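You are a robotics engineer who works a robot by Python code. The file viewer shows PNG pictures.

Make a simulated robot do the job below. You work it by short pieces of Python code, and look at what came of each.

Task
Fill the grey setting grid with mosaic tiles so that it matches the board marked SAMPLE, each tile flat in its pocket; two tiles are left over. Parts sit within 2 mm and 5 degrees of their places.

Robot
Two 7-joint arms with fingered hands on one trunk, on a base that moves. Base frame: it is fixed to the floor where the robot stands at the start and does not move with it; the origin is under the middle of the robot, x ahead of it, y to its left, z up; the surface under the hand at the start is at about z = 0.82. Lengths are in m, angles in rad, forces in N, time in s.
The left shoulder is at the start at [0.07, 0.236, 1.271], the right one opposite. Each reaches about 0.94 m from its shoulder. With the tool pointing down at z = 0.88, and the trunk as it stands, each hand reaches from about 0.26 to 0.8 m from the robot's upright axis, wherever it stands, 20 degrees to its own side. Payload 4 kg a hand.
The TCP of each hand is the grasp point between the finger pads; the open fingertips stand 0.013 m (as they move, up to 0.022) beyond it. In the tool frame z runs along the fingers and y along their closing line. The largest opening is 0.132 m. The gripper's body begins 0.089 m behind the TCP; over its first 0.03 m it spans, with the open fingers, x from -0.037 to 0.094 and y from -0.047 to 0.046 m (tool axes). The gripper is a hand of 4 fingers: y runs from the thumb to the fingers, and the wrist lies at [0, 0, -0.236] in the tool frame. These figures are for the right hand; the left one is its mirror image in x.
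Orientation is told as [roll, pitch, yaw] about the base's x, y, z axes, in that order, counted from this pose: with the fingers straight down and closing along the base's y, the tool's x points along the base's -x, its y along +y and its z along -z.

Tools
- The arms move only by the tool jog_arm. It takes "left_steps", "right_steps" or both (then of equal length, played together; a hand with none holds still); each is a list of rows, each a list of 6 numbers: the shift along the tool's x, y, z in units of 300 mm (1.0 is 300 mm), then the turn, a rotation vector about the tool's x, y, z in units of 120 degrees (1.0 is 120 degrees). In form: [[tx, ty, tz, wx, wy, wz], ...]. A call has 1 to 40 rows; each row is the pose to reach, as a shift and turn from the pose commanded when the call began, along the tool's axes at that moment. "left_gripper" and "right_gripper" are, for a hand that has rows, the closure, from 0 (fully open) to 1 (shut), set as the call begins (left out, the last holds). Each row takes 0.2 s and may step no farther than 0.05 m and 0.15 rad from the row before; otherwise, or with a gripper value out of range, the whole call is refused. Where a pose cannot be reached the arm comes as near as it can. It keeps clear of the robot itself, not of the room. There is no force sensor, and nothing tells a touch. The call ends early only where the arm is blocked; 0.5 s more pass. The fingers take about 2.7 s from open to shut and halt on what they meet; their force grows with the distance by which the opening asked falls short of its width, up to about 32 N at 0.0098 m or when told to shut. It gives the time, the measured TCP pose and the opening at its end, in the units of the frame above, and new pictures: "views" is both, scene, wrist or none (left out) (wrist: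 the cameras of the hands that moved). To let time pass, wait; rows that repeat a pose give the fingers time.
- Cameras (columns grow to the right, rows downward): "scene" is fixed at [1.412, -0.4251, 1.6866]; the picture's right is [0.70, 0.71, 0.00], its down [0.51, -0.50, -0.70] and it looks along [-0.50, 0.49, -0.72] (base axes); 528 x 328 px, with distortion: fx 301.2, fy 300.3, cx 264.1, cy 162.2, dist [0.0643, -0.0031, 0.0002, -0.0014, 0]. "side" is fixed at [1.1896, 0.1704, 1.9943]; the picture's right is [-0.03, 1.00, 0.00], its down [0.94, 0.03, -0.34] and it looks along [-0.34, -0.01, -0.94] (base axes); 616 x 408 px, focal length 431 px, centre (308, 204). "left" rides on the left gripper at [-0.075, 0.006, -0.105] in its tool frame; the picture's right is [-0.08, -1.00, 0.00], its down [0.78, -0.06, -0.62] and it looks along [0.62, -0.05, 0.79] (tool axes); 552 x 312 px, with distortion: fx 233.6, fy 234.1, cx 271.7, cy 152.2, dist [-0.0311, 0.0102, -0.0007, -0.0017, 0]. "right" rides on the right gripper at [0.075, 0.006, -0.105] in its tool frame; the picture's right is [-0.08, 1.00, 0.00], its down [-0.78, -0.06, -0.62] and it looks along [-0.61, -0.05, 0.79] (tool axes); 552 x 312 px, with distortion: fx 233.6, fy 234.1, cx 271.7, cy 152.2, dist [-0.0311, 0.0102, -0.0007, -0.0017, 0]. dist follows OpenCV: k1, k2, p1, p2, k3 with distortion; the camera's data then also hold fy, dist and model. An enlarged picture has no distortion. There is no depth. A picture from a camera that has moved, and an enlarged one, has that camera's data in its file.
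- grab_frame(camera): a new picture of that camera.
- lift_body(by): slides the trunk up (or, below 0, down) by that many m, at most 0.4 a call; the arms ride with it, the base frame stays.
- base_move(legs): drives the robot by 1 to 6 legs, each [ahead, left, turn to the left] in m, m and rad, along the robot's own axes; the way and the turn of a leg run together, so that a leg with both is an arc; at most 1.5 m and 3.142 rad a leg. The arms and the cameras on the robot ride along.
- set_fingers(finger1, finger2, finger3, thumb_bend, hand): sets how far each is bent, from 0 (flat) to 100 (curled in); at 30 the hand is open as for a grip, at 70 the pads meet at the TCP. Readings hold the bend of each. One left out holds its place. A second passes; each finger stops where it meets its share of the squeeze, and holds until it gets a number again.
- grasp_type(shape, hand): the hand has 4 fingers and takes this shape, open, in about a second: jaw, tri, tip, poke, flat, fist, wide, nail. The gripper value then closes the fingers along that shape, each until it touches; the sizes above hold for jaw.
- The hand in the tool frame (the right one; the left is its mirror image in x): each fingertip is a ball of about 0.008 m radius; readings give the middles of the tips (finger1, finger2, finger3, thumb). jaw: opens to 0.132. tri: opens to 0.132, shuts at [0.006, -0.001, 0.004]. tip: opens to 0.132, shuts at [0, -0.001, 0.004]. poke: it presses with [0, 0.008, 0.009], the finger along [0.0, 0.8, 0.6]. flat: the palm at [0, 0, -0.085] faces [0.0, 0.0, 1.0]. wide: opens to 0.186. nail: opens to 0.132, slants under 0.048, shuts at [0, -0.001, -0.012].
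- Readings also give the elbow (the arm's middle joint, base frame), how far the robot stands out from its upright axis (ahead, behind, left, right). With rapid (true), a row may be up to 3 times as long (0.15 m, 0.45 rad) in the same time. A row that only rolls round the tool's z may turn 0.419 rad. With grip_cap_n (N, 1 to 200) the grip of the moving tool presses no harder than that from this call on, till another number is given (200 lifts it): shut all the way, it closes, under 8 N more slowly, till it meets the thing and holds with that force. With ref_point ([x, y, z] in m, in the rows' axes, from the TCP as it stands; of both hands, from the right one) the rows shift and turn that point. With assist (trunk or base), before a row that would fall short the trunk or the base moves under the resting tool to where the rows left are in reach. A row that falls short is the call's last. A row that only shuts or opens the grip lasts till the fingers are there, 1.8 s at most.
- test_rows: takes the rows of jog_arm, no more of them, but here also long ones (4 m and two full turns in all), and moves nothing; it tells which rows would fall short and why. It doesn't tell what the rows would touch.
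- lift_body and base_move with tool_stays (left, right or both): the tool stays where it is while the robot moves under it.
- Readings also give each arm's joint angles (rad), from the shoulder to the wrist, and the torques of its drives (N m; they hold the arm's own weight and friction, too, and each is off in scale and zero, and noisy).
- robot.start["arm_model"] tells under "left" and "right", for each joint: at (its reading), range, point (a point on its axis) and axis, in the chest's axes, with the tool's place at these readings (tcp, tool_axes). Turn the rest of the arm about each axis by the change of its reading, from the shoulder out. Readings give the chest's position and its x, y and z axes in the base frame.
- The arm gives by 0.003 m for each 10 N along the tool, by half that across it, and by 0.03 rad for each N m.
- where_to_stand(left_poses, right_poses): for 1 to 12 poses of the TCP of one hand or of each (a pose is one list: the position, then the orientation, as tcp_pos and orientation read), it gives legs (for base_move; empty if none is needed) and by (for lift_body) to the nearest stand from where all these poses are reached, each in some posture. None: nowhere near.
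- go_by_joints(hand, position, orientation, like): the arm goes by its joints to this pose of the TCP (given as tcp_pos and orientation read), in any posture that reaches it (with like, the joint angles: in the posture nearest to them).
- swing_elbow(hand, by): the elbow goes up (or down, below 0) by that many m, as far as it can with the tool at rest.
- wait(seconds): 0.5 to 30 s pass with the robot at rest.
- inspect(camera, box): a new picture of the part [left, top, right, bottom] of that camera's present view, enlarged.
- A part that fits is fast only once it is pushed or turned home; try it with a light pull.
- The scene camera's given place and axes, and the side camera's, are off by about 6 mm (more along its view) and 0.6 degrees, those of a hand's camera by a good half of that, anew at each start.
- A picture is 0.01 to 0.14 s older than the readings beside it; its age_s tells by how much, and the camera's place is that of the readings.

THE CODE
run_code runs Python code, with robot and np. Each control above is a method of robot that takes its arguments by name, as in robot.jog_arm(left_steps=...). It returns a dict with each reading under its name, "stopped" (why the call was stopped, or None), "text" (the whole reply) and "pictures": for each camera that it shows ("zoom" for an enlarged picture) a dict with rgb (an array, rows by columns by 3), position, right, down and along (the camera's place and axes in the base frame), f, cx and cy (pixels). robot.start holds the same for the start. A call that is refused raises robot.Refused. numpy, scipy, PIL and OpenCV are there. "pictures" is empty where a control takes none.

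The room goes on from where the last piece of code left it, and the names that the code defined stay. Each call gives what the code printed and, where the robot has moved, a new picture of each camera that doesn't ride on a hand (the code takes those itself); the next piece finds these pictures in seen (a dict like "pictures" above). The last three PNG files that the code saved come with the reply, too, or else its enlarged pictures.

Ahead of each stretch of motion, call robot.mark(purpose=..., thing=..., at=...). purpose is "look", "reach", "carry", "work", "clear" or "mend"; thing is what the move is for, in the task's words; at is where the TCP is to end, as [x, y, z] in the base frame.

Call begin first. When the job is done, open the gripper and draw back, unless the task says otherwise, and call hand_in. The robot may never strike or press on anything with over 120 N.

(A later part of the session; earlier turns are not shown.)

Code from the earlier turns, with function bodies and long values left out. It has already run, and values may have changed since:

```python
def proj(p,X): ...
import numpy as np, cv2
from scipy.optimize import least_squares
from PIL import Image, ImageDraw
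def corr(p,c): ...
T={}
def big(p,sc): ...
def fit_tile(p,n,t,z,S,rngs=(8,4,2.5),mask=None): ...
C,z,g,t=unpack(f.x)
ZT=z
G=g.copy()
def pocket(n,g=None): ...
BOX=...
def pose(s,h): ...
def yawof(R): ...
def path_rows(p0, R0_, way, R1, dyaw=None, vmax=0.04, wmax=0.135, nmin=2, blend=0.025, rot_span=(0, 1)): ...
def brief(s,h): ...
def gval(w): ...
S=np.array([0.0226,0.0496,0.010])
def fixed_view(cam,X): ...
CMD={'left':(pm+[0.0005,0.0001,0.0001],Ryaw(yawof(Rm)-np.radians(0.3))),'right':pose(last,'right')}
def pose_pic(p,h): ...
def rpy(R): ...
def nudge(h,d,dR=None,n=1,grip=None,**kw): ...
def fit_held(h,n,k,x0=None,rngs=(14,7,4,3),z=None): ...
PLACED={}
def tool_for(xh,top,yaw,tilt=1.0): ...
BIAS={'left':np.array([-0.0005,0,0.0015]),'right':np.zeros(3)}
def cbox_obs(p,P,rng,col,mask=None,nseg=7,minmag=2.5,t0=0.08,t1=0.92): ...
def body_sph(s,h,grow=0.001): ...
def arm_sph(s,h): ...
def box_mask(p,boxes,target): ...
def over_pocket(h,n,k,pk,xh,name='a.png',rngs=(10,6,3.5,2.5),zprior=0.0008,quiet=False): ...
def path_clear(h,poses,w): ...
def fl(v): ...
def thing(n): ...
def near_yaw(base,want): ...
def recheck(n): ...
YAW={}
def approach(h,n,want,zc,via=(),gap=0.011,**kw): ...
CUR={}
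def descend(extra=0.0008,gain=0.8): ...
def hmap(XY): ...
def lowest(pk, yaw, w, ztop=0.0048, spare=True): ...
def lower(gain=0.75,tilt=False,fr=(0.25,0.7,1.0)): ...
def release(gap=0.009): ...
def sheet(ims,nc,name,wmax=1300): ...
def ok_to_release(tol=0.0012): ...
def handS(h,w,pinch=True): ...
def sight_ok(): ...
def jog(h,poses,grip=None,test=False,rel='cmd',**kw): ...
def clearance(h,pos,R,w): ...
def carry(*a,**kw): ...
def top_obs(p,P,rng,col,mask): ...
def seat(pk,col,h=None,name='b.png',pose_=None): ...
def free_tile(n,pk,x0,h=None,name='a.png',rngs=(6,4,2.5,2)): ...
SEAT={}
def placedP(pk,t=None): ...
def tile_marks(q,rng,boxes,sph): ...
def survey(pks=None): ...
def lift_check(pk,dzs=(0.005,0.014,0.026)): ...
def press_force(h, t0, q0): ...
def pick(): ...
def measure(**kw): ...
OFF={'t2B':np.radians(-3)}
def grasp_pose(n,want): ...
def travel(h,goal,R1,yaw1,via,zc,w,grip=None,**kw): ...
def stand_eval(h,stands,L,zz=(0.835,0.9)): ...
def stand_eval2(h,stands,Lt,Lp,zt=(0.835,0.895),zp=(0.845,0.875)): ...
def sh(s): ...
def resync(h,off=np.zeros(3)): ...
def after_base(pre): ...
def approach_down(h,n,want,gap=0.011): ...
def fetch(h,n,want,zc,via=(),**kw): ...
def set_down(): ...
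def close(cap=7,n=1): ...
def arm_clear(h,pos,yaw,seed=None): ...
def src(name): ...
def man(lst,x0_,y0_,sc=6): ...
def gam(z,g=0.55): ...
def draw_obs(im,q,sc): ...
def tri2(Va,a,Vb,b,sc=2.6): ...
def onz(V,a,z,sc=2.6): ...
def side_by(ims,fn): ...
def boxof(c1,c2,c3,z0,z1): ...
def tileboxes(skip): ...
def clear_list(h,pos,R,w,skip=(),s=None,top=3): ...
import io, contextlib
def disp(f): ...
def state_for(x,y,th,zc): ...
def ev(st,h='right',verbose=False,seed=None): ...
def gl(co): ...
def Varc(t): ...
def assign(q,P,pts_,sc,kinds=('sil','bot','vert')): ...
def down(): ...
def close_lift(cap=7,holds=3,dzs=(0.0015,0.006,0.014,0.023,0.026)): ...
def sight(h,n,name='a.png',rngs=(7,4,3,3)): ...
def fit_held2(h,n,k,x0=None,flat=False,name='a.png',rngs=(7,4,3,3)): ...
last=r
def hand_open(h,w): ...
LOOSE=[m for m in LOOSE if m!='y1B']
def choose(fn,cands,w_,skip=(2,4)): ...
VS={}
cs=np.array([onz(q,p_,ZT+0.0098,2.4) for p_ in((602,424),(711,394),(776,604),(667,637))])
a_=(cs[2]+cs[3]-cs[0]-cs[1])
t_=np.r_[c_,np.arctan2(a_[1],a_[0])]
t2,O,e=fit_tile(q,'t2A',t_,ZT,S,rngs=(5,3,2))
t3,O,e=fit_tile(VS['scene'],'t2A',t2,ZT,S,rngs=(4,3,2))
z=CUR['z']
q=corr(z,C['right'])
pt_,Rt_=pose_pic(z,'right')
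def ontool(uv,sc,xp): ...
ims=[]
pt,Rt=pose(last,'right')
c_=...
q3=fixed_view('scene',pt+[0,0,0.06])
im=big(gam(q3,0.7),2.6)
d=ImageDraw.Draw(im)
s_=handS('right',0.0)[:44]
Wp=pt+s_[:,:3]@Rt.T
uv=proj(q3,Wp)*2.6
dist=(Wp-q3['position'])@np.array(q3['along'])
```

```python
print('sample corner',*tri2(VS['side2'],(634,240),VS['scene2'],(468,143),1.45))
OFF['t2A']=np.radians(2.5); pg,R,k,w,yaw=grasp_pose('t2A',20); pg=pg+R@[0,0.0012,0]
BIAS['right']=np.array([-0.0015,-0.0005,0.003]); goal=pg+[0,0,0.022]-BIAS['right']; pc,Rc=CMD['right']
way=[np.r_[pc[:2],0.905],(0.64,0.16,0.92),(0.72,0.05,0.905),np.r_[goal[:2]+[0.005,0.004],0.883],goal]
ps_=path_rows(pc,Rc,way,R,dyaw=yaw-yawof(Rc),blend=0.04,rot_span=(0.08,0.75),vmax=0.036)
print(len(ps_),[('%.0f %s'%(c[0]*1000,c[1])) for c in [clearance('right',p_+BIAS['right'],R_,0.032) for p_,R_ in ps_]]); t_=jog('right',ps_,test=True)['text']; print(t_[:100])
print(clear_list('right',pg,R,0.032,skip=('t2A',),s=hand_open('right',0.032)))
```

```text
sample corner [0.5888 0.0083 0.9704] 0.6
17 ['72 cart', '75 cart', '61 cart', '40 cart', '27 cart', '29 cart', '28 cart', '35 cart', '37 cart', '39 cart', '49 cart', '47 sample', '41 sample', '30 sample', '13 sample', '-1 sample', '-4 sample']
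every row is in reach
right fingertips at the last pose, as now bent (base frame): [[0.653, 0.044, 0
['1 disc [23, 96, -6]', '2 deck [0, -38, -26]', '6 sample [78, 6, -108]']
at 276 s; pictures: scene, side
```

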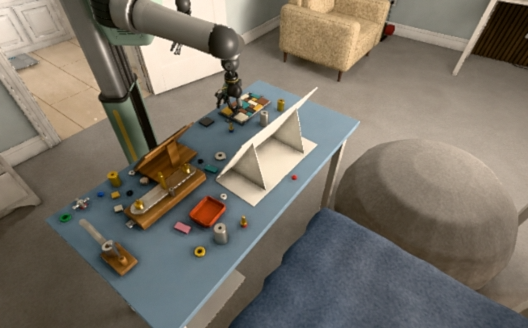

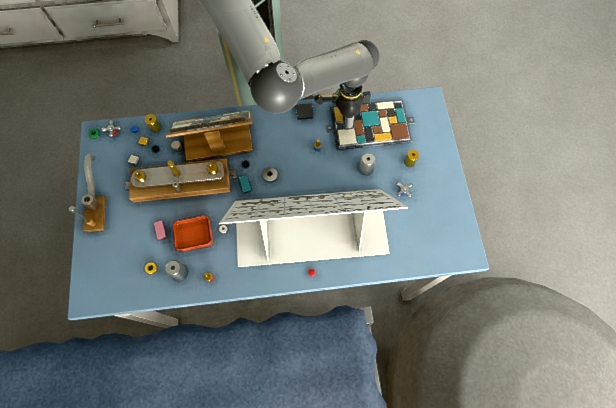

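```python
c_,R_,hs_=BOX['sample']; back=(np.array([0.5888,0.0083,0.9704])-c_)@R_; print(back)
BOX['sample']=(c_+R_[:,2]*(back[2]-0.001+0.0155)/2,R_,np.array([hs_[0]-0.004,hs_[1],(0.0155-back[2]+0.001)/2]))
cl=[clearance('right',p_+BIAS['right'],R_,0.032) for p_,R_ in ps_]; print([('%.0f %s'%(c[0]*1000,c[1])) for c in cl[-5:]])
assert min(c[0] for c in cl)>0.003
robot.mark(purpose='mend',thing='fallen '+thing('t2A'),at=fl(pg))
r=jog('right',ps_,gval(w+0.009),grip_cap_n=5); YAW['right']=yaw
CUR.update(h='right',n='t2A',k=k,w=w,pg=pg,R=R); sight('right','t2A')
q2=fixed_view('side',np.array((0.62,-0.03,0.96))); big(gam(q2,0.8),1.6).save('b.png')
```

```text
[-0.117   0.0936 -0.0021]
['42 sample', '32 sample', '16 sample', '7 sample', '6 sample']
17 rows r t=280.0 stop=None tcp=[ 0.7049 -0.0189  0.8564] rpy=[ 0.06 -0.11 22.92] w=0.0318 tips=[0.0003 0.0233 0.005 ] [-0.0002 -0.0242  0.0036] q=[ 1.38  1.45 -2.03  2.06 -0.99 -0.31  0.96] chest=1.349 | vs cmd [-1.5 -0.6  3.4] [ 0.1  -0.08  0.14] vs aim [-1.5 -0.6  3.4]
sight t2A 29 rms 0.35 true-read [ 0.3  1.1 -0.5] true-cmd [-1.2  0.5  3. ] to go [ -0.3  -1.  -22. ] yaw 0.2
at 280 s; pictures: scene, side, a.png, b.png
```

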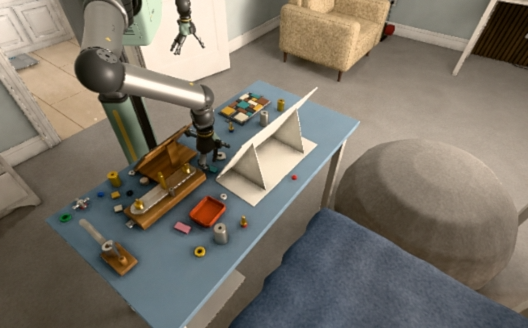

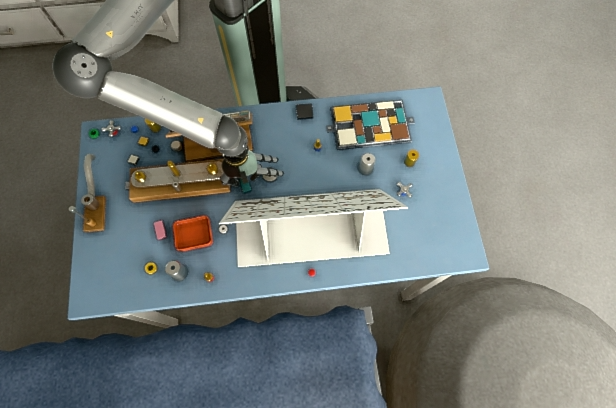

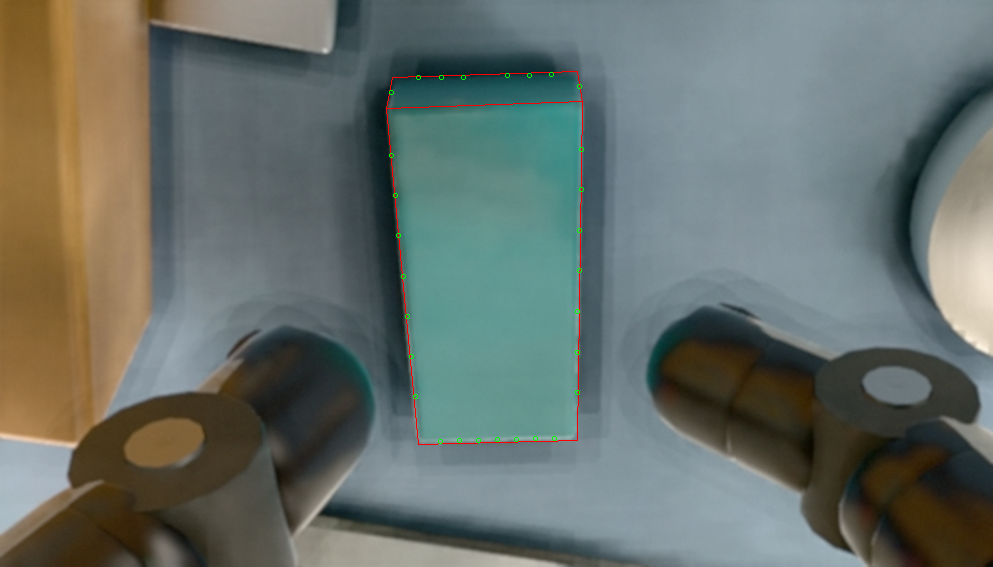

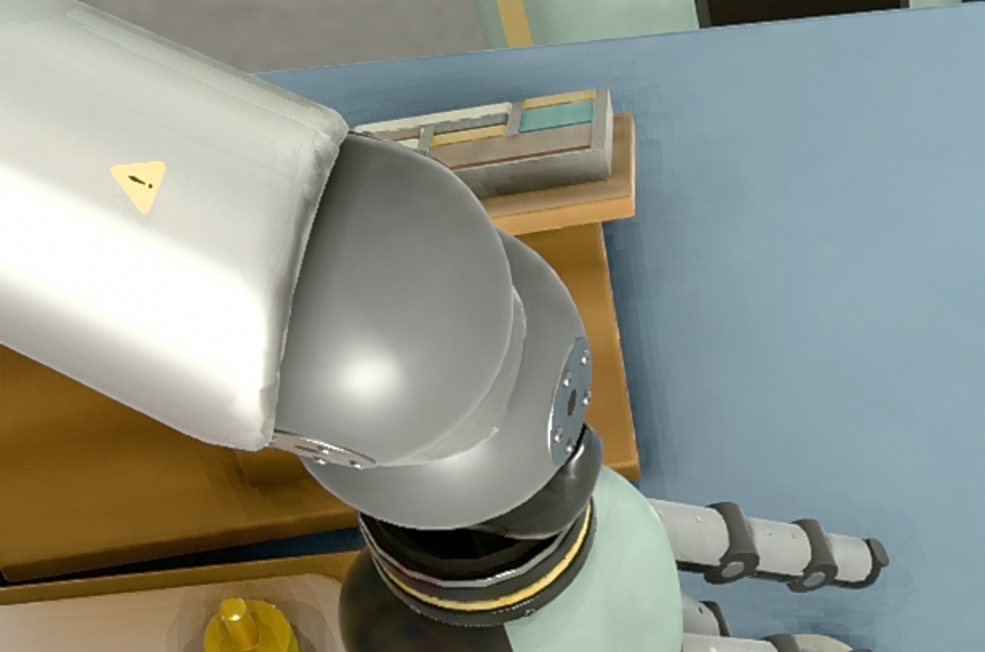

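```python
h='right'; t0=np.array(last[h+'_joint torques']); descend(extra=0.0012,gain=0.6); print(press_force(h,t0,None)); x=fit_held2('right','t2A',CUR['k'],flat=True,x0=np.r_[0,-0.0012,0.005,0,0,-0.04])
```

```text
4 rows r t=281.1 stop=None tcp=[ 0.7055 -0.0185  0.8337] rpy=[ 0.06 -0.23 22.92] w=0.0327 tips=[0.0003 0.0234 0.0049] [-0.0001 -0.0251  0.0028] q=[ 1.34  1.41 -2.07  2.   -0.9  -0.32  0.93] chest=1.353 | vs cmd [-0.7  0.4  3.9] [ 0.14 -0.19 -0.08] vs aim [-0.7  0.4  3.9]
  height over table 14.2 dtorque [-2.39  0.46 -2.31 -0.75  0.16  0.33 -0.02]
10.347540853632577
in hand mm [ 0.85 -2.1   5.46] deg [-0.03  0.14  2.19] n 29 rms 0.47
at 281 s; pictures: scene, side, a.png
```

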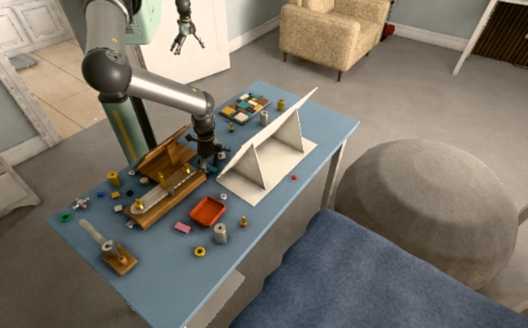

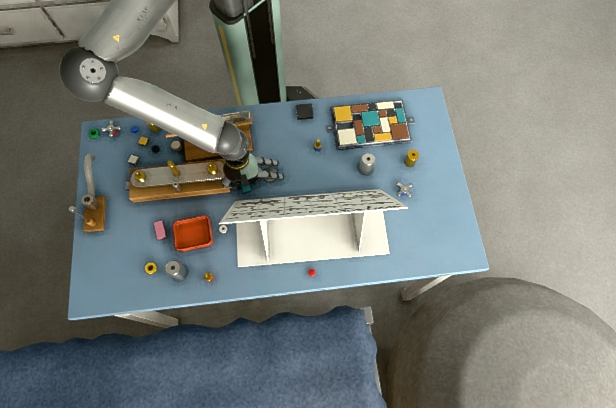

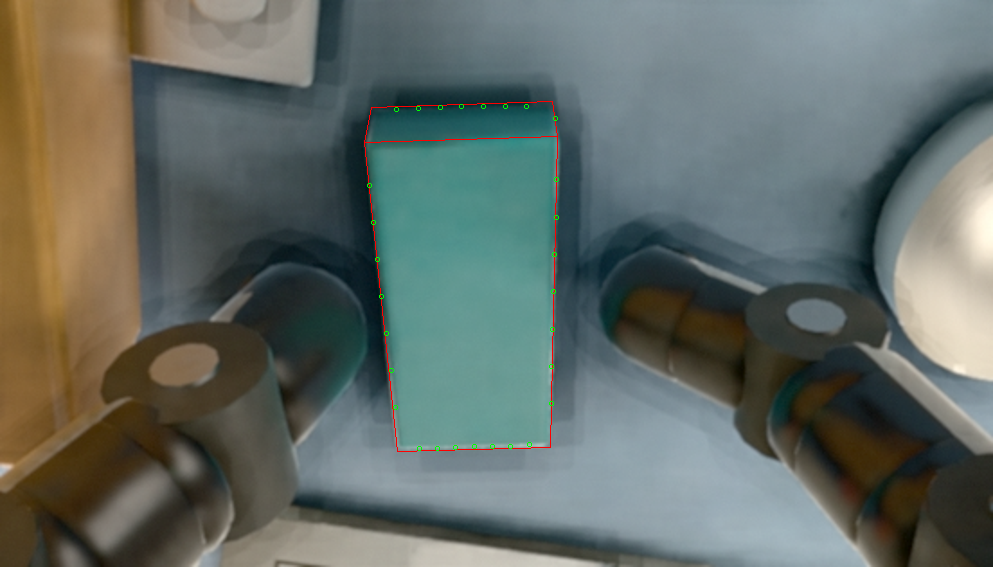

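```python
r=robot.set_fingers(finger2=70,thumb_bend=70,hand='right'); last=r; print(brief(r,'right'),r['right_bend'],r['right_shape']); print([l for l in r['text'].split('\n') if not l.startswith(('left','right_j','chest','robot x','stands','trunk'))])
x=fit_held2('right','t2A',CUR['k'],x0=x)
```

```text
r t=282.0 stop=None tcp=[ 0.7054 -0.0177  0.8352] rpy=[-0.34 -0.23 22.8 ] w=0.1153 tips=[-0.0002  0.0222  0.0053] [-0.0006 -0.0256  0.004 ] q=[ 1.35  1.41 -2.07  2.   -0.91 -0.32  0.94] chest=1.353 [1.0, 61.0, 1.0, 61.0] fingers
['time: 282.0', 'right_tcp_pos: [0.7054, -0.0177, 0.8352]', 'right_orientation: [-0.006, -0.004, 0.398]', 'right_width: 0.1153', 'right_shape: fingers', 'right_bend: [1.0, 61.0, 1.0, 61.0]', 'right_fingertips: [[0.0235, 0.1018, -0.0121], [-0.0002, 0.0222, 0.0053], [-0.0225, 0.1018, -0.0121], [-0.0006, -0.0256, 0.004]]', 'right_elbow: [0.6992, -0.2461, 1.3182]']
in hand mm [ 1.14 -2.07  5.31] deg [-0.6   0.93  2.25] n 29 rms 0.41
at 282 s; pictures: scene, side, a.png
```

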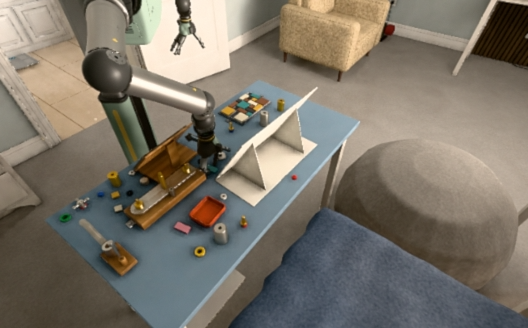

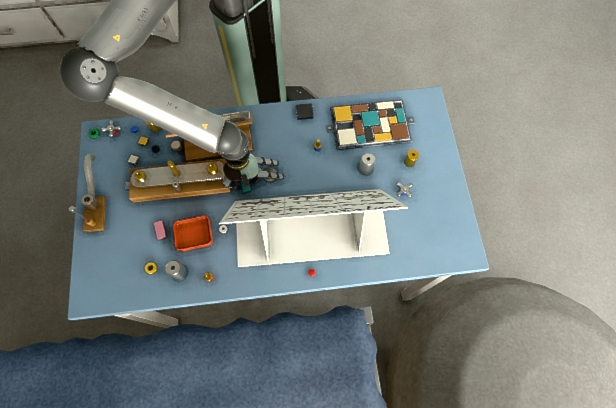

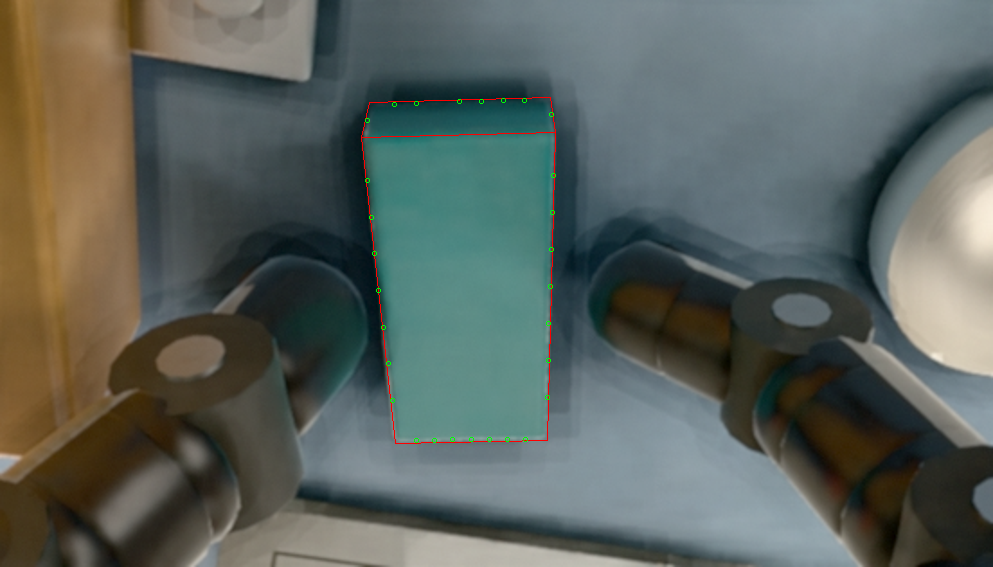

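```python
r=nudge('right',[0,0,0.0009],n=1); print(r['right_bend'],r['right_shape'])
tp=np.array(r['right_fingertips'])
if tp[1,1]-tp[3,1]>0.040:
    r=robot.set_fingers(finger2=70,thumb_bend=70,hand='right'); last=r; print(brief(r,'right'),r['right_bend'])
x=fit_held2('right','t2A',CUR['k'],x0=x)
```

```text
1 rows r t=282.4 stop=None tcp=[ 0.7054 -0.0177  0.8353] rpy=[-0.34 -0.23 22.8 ] w=0.1153 tips=[-0.0002  0.0222  0.0053] [-0.0006 -0.0256  0.004 ] q=[ 1.35  1.41 -2.07  2.   -0.91 -0.32  0.94] chest=1.353 | vs cmd [-0.8  1.2  4.6] [-0.23 -0.34 -0.19] vs aim [-0.8  1.2  4.6]
[1.0, 61.0, 1.0, 61.0] fingers
r t=283.7 stop=None tcp=[ 0.7054 -0.0177  0.8354] rpy=[-0.11 -0.29 22.86] w=0.1117 tips=[0.0002 0.0223 0.0058] [ 0.0002 -0.0208  0.0049] q=[ 1.35  1.41 -2.07  2.   -0.91 -0.32  0.94] chest=1.353 [1.0, 61.0, 1.0, 64.0]
in hand mm [ 1.25 -0.6   5.48] deg [-0.23  0.95  1.67] n 24 rms 0.42
at 284 s; pictures: scene, side, a.png
```

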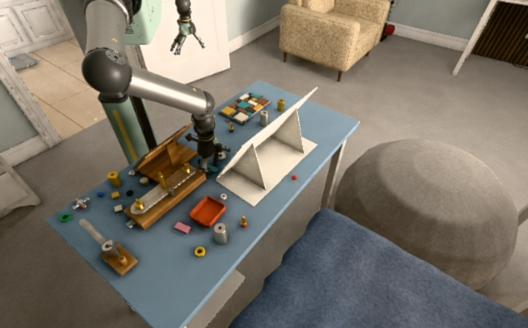

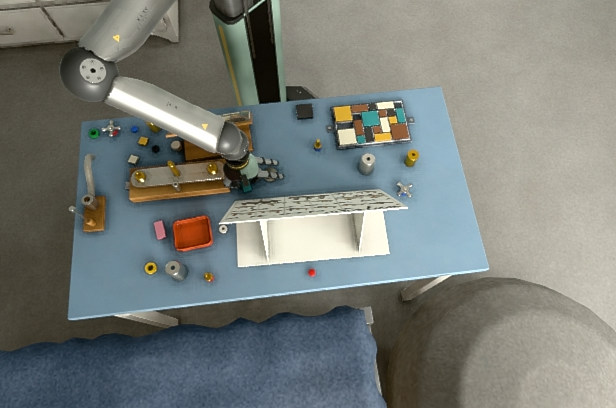

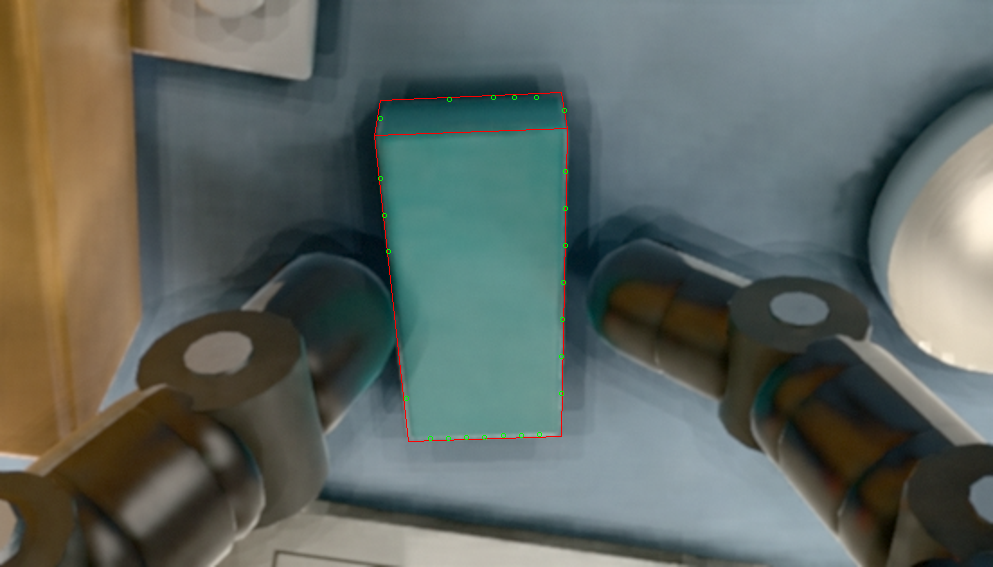

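```python
r=robot.set_fingers(finger2=72,thumb_bend=72,hand='right'); last=r; print(brief(r,'right'),r['right_bend'])
x=fit_held2('right','t2A',CUR['k'],x0=x)
```

```text
r t=284.6 stop=None tcp=[ 0.7067 -0.0195  0.835 ] rpy=[-0.23 -0.17 22.86] w=0.1104 tips=[-0.0003  0.0204  0.0058] [ 0.0003 -0.0198  0.0041] q=[ 1.35  1.41 -2.07  2.   -0.91 -0.32  0.94] chest=1.353 [1.0, 62.0, 1.0, 65.0]
in hand mm [1.28 0.59 5.6 ] deg [-0.57  1.18  1.8 ] n 24 rms 0.4
at 285 s; pictures: scene, side, a.png
```

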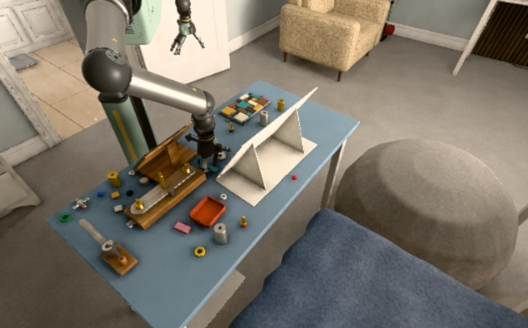

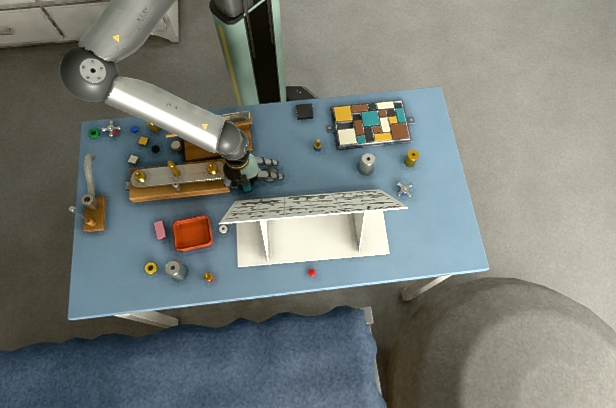

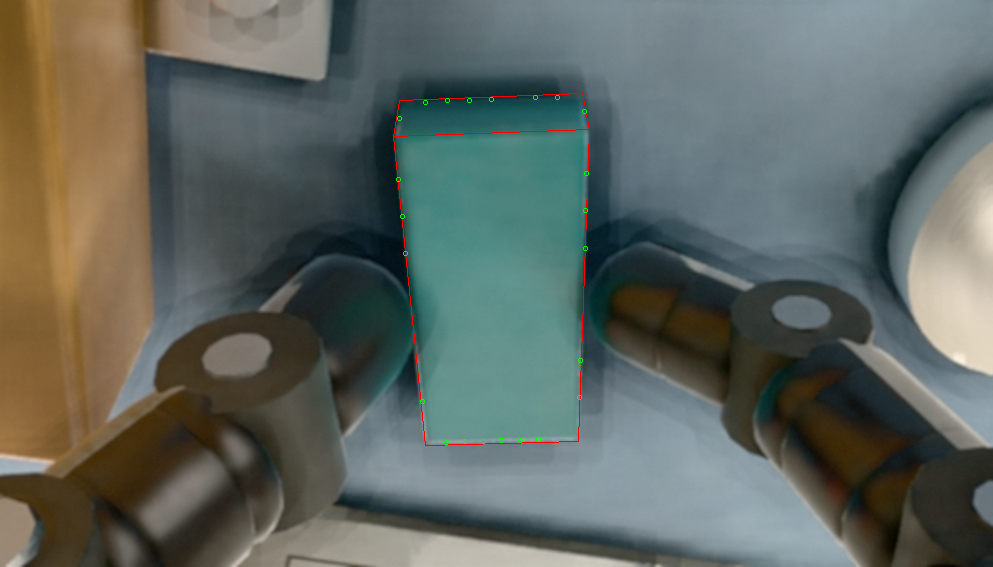

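```python
r=nudge('right',[0,0,0.0006],n=1,grip_cap_n=7); print(r['right_bend'],r['right_shape'])
r=robot.set_fingers(finger2=75,thumb_bend=75,hand='right'); last=r; print(brief(r,'right'),r['right_bend'])
x=fit_held2('right','t2A',CUR['k'],x0=x)
```

```text
1 rows r t=284.9 stop=None tcp=[ 0.7067 -0.0195  0.835 ] rpy=[-0.23 -0.17 22.86] w=0.1104 tips=[-0.0002  0.0205  0.0066] [ 0.0003 -0.0198  0.0041] q=[ 1.35  1.41 -2.07  2.   -0.91 -0.32  0.94] chest=1.353 | vs cmd [ 0.5 -0.6  3.7] [-0.14 -0.25 -0.13] vs aim [ 0.5 -0.6  3.7]
[1.0, 62.0, 1.0, 65.0] fingers
r t=285.8 stop=None tcp=[ 0.7066 -0.0194  0.8346] rpy=[-0.17 -0.17 22.86] w=0.1080 tips=[-0.0003  0.0197  0.0046] [ 0.0002 -0.0183  0.0034] q=[ 1.35  1.41 -2.07  2.   -0.91 -0.32  0.94] chest=1.353 [1.0, 63.0, 1.0, 66.0]
in hand mm [1.2  1.59 5.43] deg [-0.93  1.    1.38] n 23 rms 0.39
at 286 s; pictures: scene, side, a.png
```

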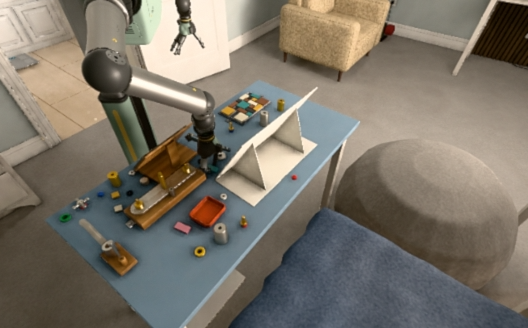

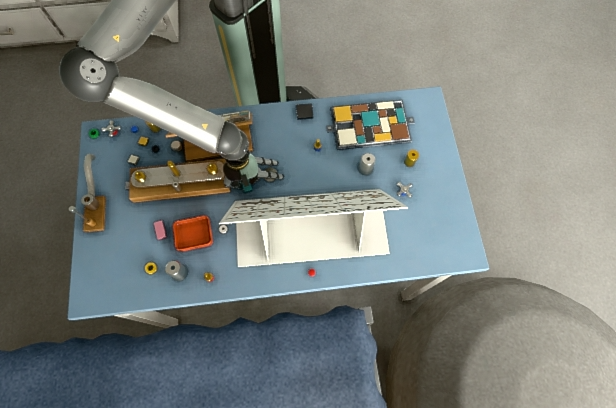

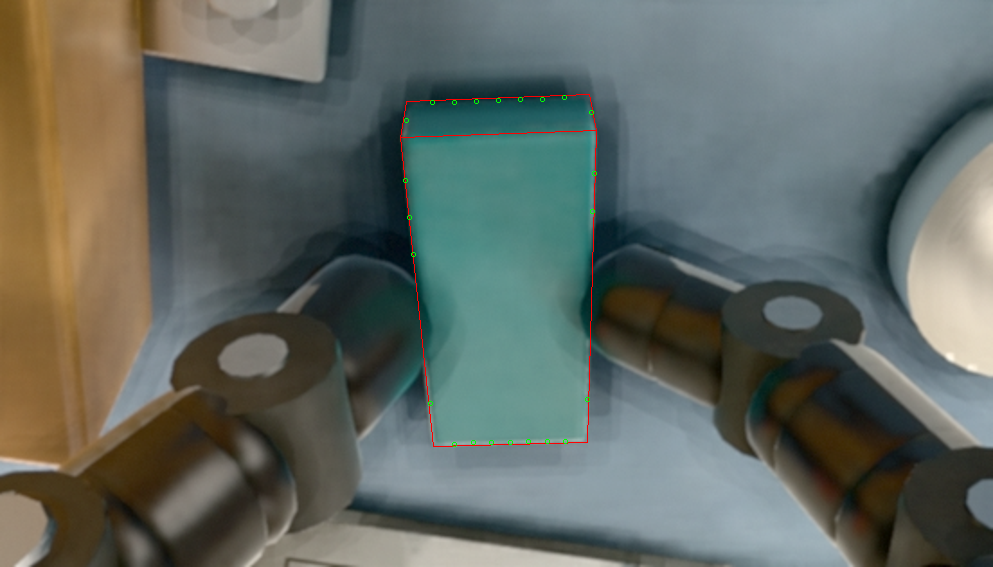

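```python
robot.mark(purpose='carry',thing=thing('t2A'),at=fl(pocket('teal2h')+[0,0,0.018]))
pc,Rc=CMD['right']; r=jog('right',[(pc+[dx,0,z_],Rc) for dx,z_ in((0,0.002),(0,0.006),(0.001,0.013),(0.003,0.021),(0.004,0.025))]); print(r['right_bend'])
xh=fit_held2('right','t2A',CUR['k'],x0=x)
```

```text
5 rows r t=287.3 stop=None tcp=[ 0.7084 -0.0186  0.8584] rpy=[ 0.06 -0.17 22.92] w=0.1076 tips=[-0.0005  0.0201  0.0055] [-0.0006 -0.0172  0.004 ] q=[ 1.39  1.45 -2.03  2.05 -0.99 -0.3   0.95] chest=1.353 | vs cmd [-1.8  0.3  2.1] [ 0.12 -0.14 -0.08] vs aim [-1.8  0.3  2.1]
[1.0, 63.0, 1.0, 66.0]
in hand mm [0.96 2.21 6.03] deg [-0.79  0.31  1.27] n 23 rms 0.43
at 287 s; pictures: scene, side, a.png
```

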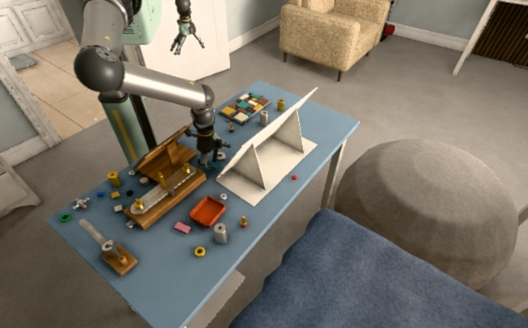

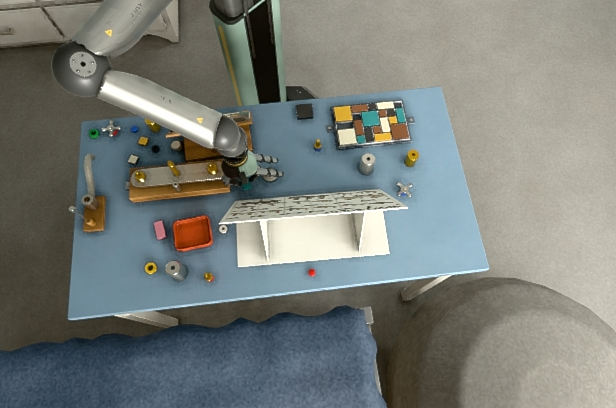

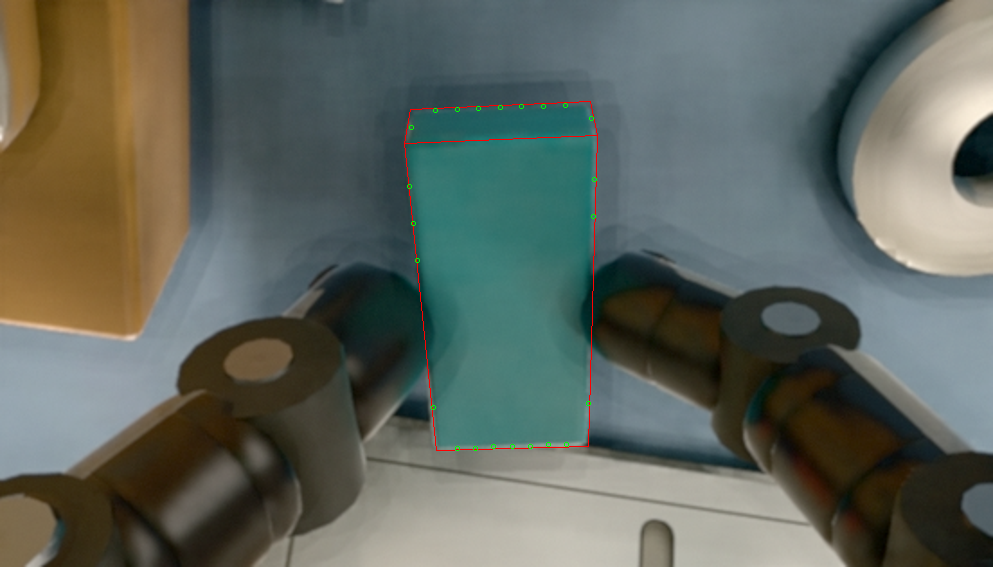

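```python
if '_body_sph' not in globals(): _body_sph=body_sph
def body_sph(s,h,*a,**k):
    if s.get(h+'_shape')=='fingers':
        s=dict(s); tp=np.array(s[h+'_fingertips']); s[h+'_width']=tp[1,1]-tp[3,1]-0.0172
    return _body_sph(s,h,*a,**k)
xh[2]=0.0057; CUR['xh0']=xh; pk='teal2h'; yaw=near_yaw(G[3],98.8); lo=lowest(pk,yaw,CUR['w']); dz=lo[0]+0.0006; hov=dz+0.005
BIAS['right']=np.array([-0.0025,-0.0008,0.004])
ptg,Rtg=tool_for(xh,pocket(pk)+[0,0,hov+S[2]],yaw,tilt=0); goal=ptg-BIAS['right']; pc,Rc=CMD['right']
way=[(0.716,-0.012,0.88),(0.715,0.06,0.895),(0.60,0.21,0.91),np.r_[goal[:2]+[0.004,-0.003],0.885],goal]
ps_=path_rows(pc,Rc,way,Rtg,dyaw=yawof(Rtg)-yawof(Rc),blend=0.04,rot_span=(0.2,0.95),vmax=0.027,wmax=0.1)
cl=[clearance('right',p_+BIAS['right'],R_,0.023) for p_,R_ in ps_]; print(len(ps_),[('%.0f %s'%(c[0]*1000,c[1])) for c in cl]); t_=jog('right',ps_,test=True)['text']; print(t_[:100])
if 'every row' in t_ and min(c[0] for c in cl[3:])>0.014 and min(c[0] for c in cl)>0.004:
    r=jog('right',ps_); YAW['right']=yaw; CUR.update(pk=pk,dz=dz,xh=xh); CUR.pop('adj',None); measure()
```

```text
19 ['12 sample', '23 sample', '31 sample', '35 sample', '38 sample', '42 sample', '33 cart', '26 cart', '25 cart', '29 cart', '22 cart', '21 cart', '26 cart', '27 cart', '35 cart', '52 cart', '69 cart', '73 cart', '74 cart']
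every row is in reach
right fingertips at the last pose, as now bent (base frame): [[0.408, 0.231, 0
19 rows r t=292.2 stop=None tcp=[0.5037 0.2717 0.8561] rpy=[ -0.17  -0.4  100.15] w=0.1076 tips=[-0.0005  0.0201  0.0055] [-0.0006 -0.0172  0.004 ] q=[ 1.42  0.4  -2.    1.9  -1.14 -0.29  0.56] chest=1.349 | vs cmd [-3.1 -0.3  3.3] [ 0.43 -0.1   0.04] vs aim [-3.1 -0.3  3.3]
held [1.08 2.01 6.01] [-0.6 -0.6  1.4] obs [(24, 0.3), (2, 0.3), (9, 0.6), (11, 0.5), (23, 0.3)] true-cmd [-2.6 -1.6  3.7] true-read [ 0.5 -1.3  0.4]
  bottom vs pocket (grid axes) mm [-0.09 -0.66  8.97] yaw -0.1 tilt [ 0.6 -0.9]
at 292 s; pictures: scene, side, a.png
```

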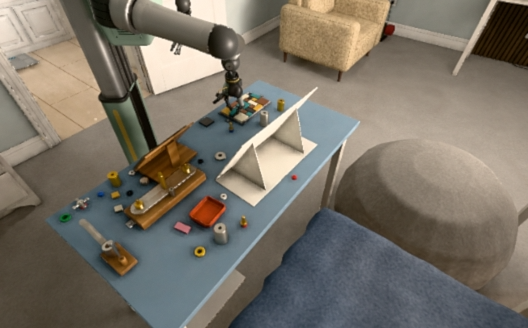

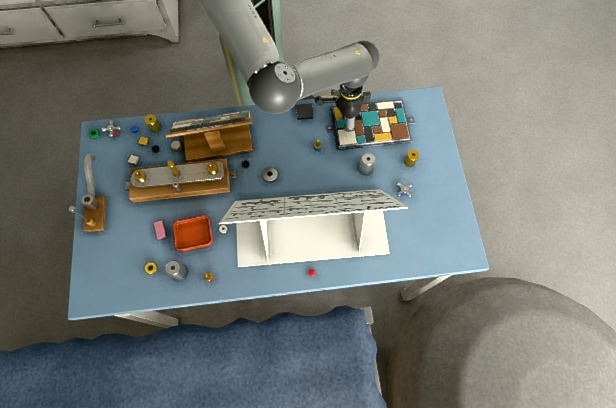

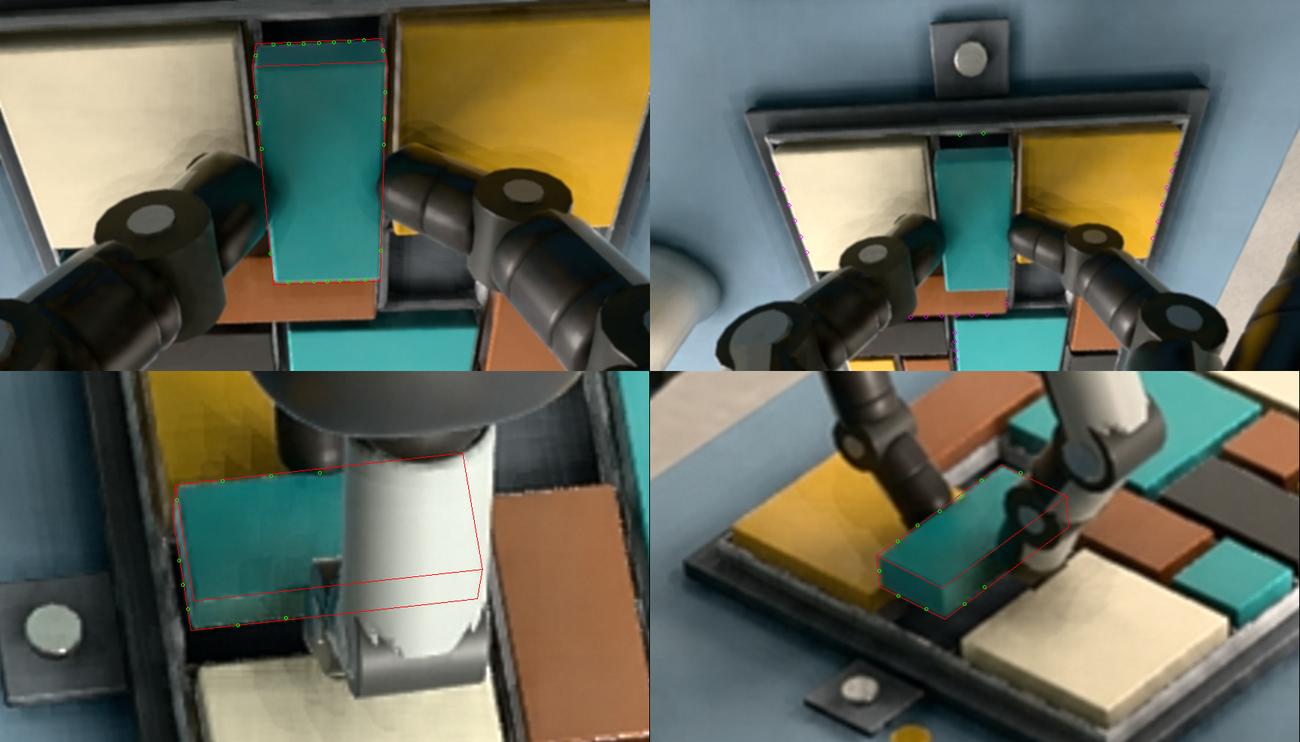

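```python
CUR['dz']-=0.7*(CUR['xh'][2]-0.0048); print(CUR['dz']); lower(); Image.open('a.png').resize((1000,571)).save('a.png')
if ok_to_release():
    robot.mark(purpose='clear',thing=thing('t2A'),at=fl(pose(last,'right')[0]+[0,0,0.03]))
    r=robot.set_fingers(finger2=59,thumb_bend=61,hand='right'); last=r; print(brief(r,'right'),r['right_bend'])
    x,x2,_=seat('teal2h','t','right'); PLACED['teal2h']='t2A'
else: print('NOT RELEASED')
```

```text
0.003752838204202535
3 rows r t=292.9 stop=None tcp=[0.5045 0.2712 0.852 ] rpy=[ -0.23  -0.34 100.21] w=0.1076 tips=[-0.0005  0.0201  0.0055] [-0.0006 -0.0172  0.004 ] q=[ 1.42  0.39 -2.    1.89 -1.14 -0.29  0.56] chest=1.349 | vs cmd [-1.8 -1.2  4.4] [ 0.38 -0.16 -0.  ] vs aim [-1.8 -1.2  4.4]
held [1.09 1.98 6.06] [-0.9 -0.8  1.3] obs [(24, 0.2), (4, 1.1), (9, 0.7), (11, 0.4), (23, 0.3)] true-cmd [-2.  -1.6  5.1] true-read [-0.2 -0.4  0.7]
  bottom vs pocket (grid axes) mm [ 0.1  -0.34  5.07] yaw -0.09 tilt [ 0.8 -1. ]
r t=293.9 stop=None tcp=[0.5044 0.2714 0.8523] rpy=[ -0.17  -0.34 100.04] w=0.1146 tips=[-0.0002  0.0254  0.0049] [ 0.0002 -0.0247  0.0021] q=[ 1.42  0.39 -2.    1.89 -1.14 -0.29  0.56] chest=1.349 [1.0, 59.0, 1.0, 61.0]
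seat teal2h flat fit mm [ 0.16 -0.37] yaw -0.0 res 0.21 | free z 0.07 tilt [-0.5  1.4] res 0.17 [5, 7, 19]
at 294 s; pictures: scene, side, a.png, b.png
```

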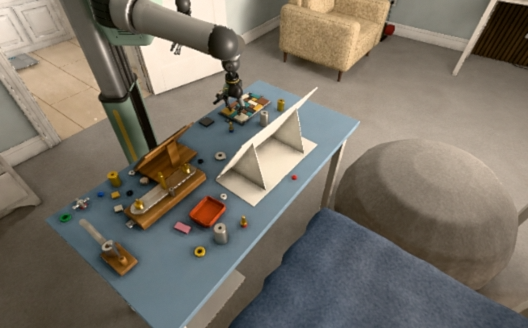

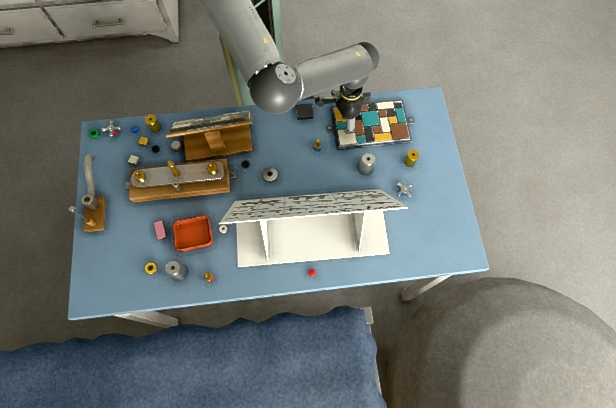

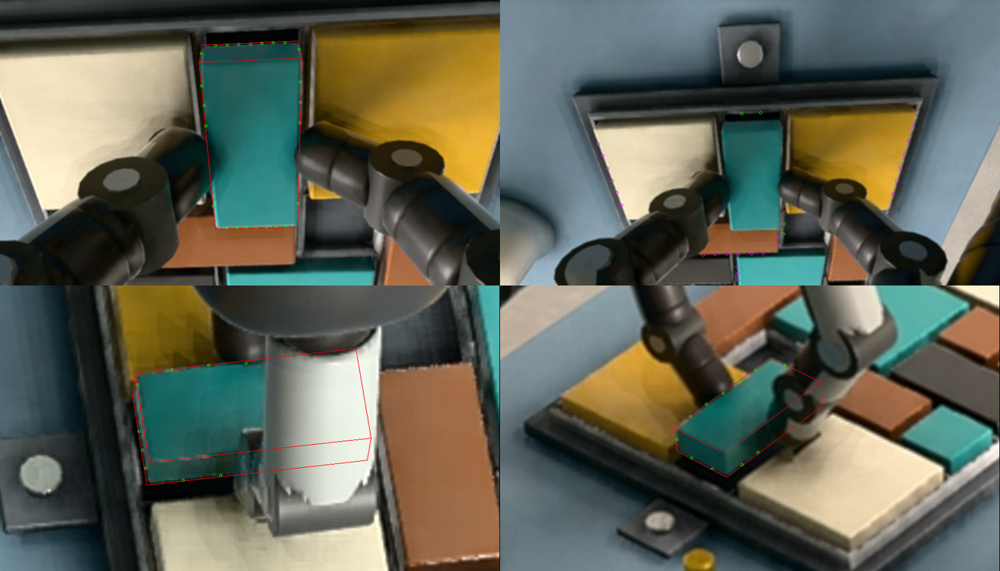

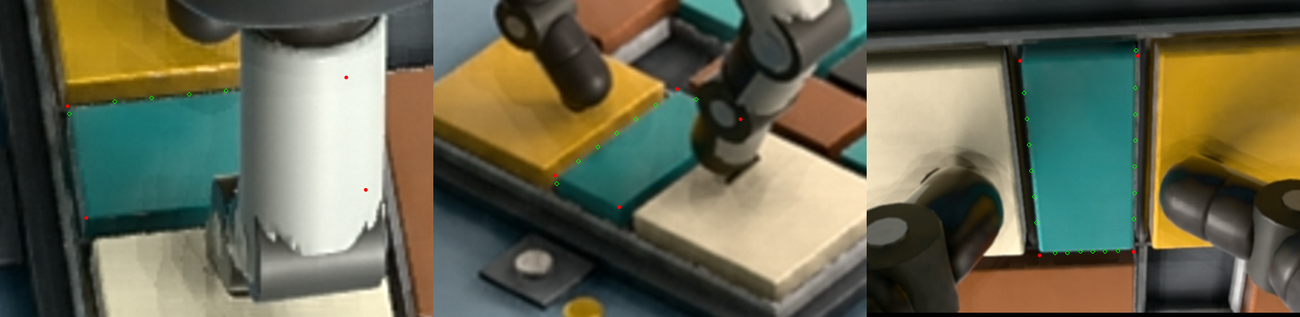

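```python
SEAT['teal2h']=np.array([0.0001,-0.0003,0]); SEAT['yellow1f']=np.array([-0.0004,0.0004,0.005]); LOOSE=[m for m in LOOSE if m!='t2A']
recheck('w1'); recheck('y1A'); Image.new('RGB',(8,8)).save('a.png')
OFF['w1']=np.radians(-1.5); BIAS['right']=np.array([-0.001,-0.001,0.0035])
pg,R,k,w,yaw=grasp_pose('w1',165); print(np.degrees(yaw),clear_list('right',pg,R,0.034,skip=('w1',),top=4),arm_clear('right',pg,yaw))
cands=[dict(via=v,zc2=z2,blend=0.05,rot_span=rs) for v,z2 in (([(0.67,0.12,0.965),(0.745,-0.03,0.98),(0.745,-0.22,0.98),(0.67,-0.335,0.95)],0.915),([(0.68,0.12,0.96),(0.755,-0.04,0.975),(0.755,-0.22,0.975),(0.67,-0.335,0.945)],0.915),([(0.67,0.12,0.975),(0.735,-0.03,0.99),(0.72,-0.22,0.985)],0.935)) for rs in((0.05,0.8),(0.05,0.5))]
best=choose(lambda **kw:approach('right','w1',165,0.905,**kw),cands,0.034,skip=(2,4))
```

```text
recheck w1 18 0.3 [-0.   0.  -0.2]
recheck y1A 18 0.2 [0.  0.  0.2]
163.4743598694898 ['5 crossR [-23, 101, -11]', '6 spout3 [23, 94, -21]', '13 deck [0, -35, -12]', '21 plate [0, -42, -40]'] (array([-0.15,  1.88, -1.63,  1.88,  0.2 , -0.  , -2.03]), np.float64(0.0), np.float64(0.63), (np.float64(0.11201254298055184), 'sample'))
25 0.010 sample True [(0.67, 0.12, 0.965), (0.745, -0.03, 0.98), (0.745, -0.22, 0.98), (0.67, -0.335, 0.95)] (0.05, 0.8)
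25 0.011 sample True [(0.67, 0.12, 0.965), (0.745, -0.03, 0.98), (0.745, -0.22, 0.98), (0.67, -0.335, 0.95)] (0.05, 0.5)
25 0.015 sample True [(0.68, 0.12, 0.96), (0.755, -0.04, 0.975), (0.755, -0.22, 0.975), (0.67, -0.335, 0.945)] (0.05, 0.8)
25 0.017 sample True [(0.68, 0.12, 0.96), (0.755, -0.04, 0.975), (0.755, -0.22, 0.975), (0.67, -0.335, 0.945)] (0.05, 0.5)
25 0.014 sample True [(0.67, 0.12, 0.975), (0.735, -0.03, 0.99), (0.72, -0.22, 0.985)] (0.05, 0.8)
25 0.014 sample True [(0.67, 0.12, 0.975), (0.735, -0.03, 0.99), (0.72, -0.22, 0.985)] (0.05, 0.5)
at 294 s; pictures: scene, side, a.png
```

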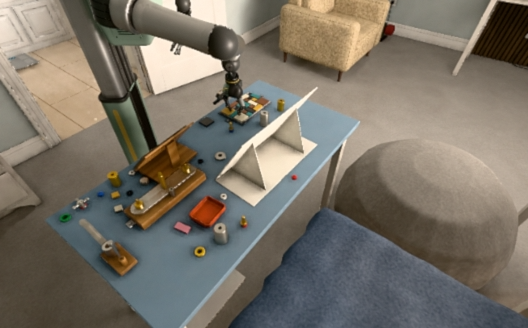

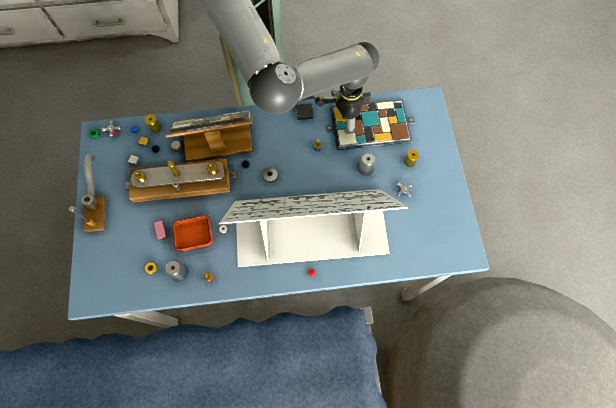

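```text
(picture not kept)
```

```python
cands=[dict(via=v,zc2=z2,blend=0.05,rot_span=rs) for v,z2 in (([(0.69,0.14,0.965),(0.745,-0.03,0.985),(0.745,-0.22,0.985),(0.67,-0.335,0.95)],0.915),([(0.70,0.13,0.96),(0.755,-0.04,0.98),(0.75,-0.23,0.98),(0.665,-0.34,0.945)],0.915),([(0.69,0.13,0.975),(0.74,-0.03,0.99),(0.73,-0.23,0.985)],0.935)) for rs in((0.04,0.32),(0.04,0.45))]
best=choose(lambda **kw:approach('right','w1',165,0.905,**kw),cands,0.034,skip=(2,4))
with contextlib.redirect_stdout(io.StringIO()): ps_=approach('right','w1',165,0.905,dry=True,**dict(best[1]))
print([('%.0f %s'%(c[0]*1000,c[1])) for c in [clearance('right',p_,R_,0.034) for p_,R_ in ps_]])
if best[0]>0.018: approach('right','w1',165,0.905,minclear=0.004,gap=0.010,**best[1]); print(last['right_shape'],last['right_bend'])
```

```text
27 0.027 post True [(0.69, 0.14, 0.965), (0.745, -0.03, 0.985), (0.745, -0.22, 0.985), (0.67, -0.335, 0.95)] (0.04, 0.32)
26 0.024 spout3 True [(0.69, 0.14, 0.965), (0.745, -0.03, 0.985), (0.745, -0.22, 0.985), (0.67, -0.335, 0.95)] (0.04, 0.45)
28 0.024 spout3 True [(0.7, 0.13, 0.96), (0.755, -0.04, 0.98), (0.75, -0.23, 0.98), (0.665, -0.34, 0.945)] (0.04, 0.32)
26 0.025 spout3 True [(0.7, 0.13, 0.96), (0.755, -0.04, 0.98), (0.75, -0.23, 0.98), (0.665, -0.34, 0.945)] (0.04, 0.45)
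27 0.021 post True [(0.69, 0.13, 0.975), (0.74, -0.03, 0.99), (0.73, -0.23, 0.985)] (0.04, 0.32)
25 0.021 post True [(0.69, 0.13, 0.975), (0.74, -0.03, 0.99), (0.73, -0.23, 0.985)] (0.04, 0.45)
['70 steel', '76 steel', '68 cart', '57 cart', '41 cart', '42 cart', '52 cart', '61 sample', '57 sample', '44 sample', '50 sample', '55 sample', '61 sample', '64 instr', '63 sample', '47 post', '33 post', '38 post', '38 post', '30 post', '32 post', '40 post2b', '37 post2b', '18 spout3', '6 spout3', '5 spout3', '5 spout3']
plan 27 rows; clearance 0.005 spout3; every row is in reach right fingertips at the last pose, as now bent (base frame): [[0.632, -0.463, 0.864], [0.631, -0.384, 0.847], [0.588, -0.45, 0.864], [0.646, -0.335, 0.85]]
27 rows r t=299.8 stop=None tcp=[ 0.6382 -0.3611  0.8538] rpy=[ -0.4   -0.06 163.46] w=0.0338 tips=[-0.0002  0.025   0.0052] [ 0.     -0.026   0.0034] q=[ 1.36  2.31 -2.23  1.89 -0.74 -0.09 -2.52] chest=1.350 | vs cmd [-2.4 -2.6  2.3] [ 0.4  -0.06 -0.01] vs aim [-2.4 -2.6  2.3]
sight w1 32 rms 0.34 true-read [ 2.3  0.8 -0.7] true-cmd [-0.1 -1.9  1.7] to go [ -0.9   0.9 -19.2] yaw -0.1
tip [1.0, 60.0, 1.0, 60.0]
at 300 s; pictures: scene, side, a.png
```

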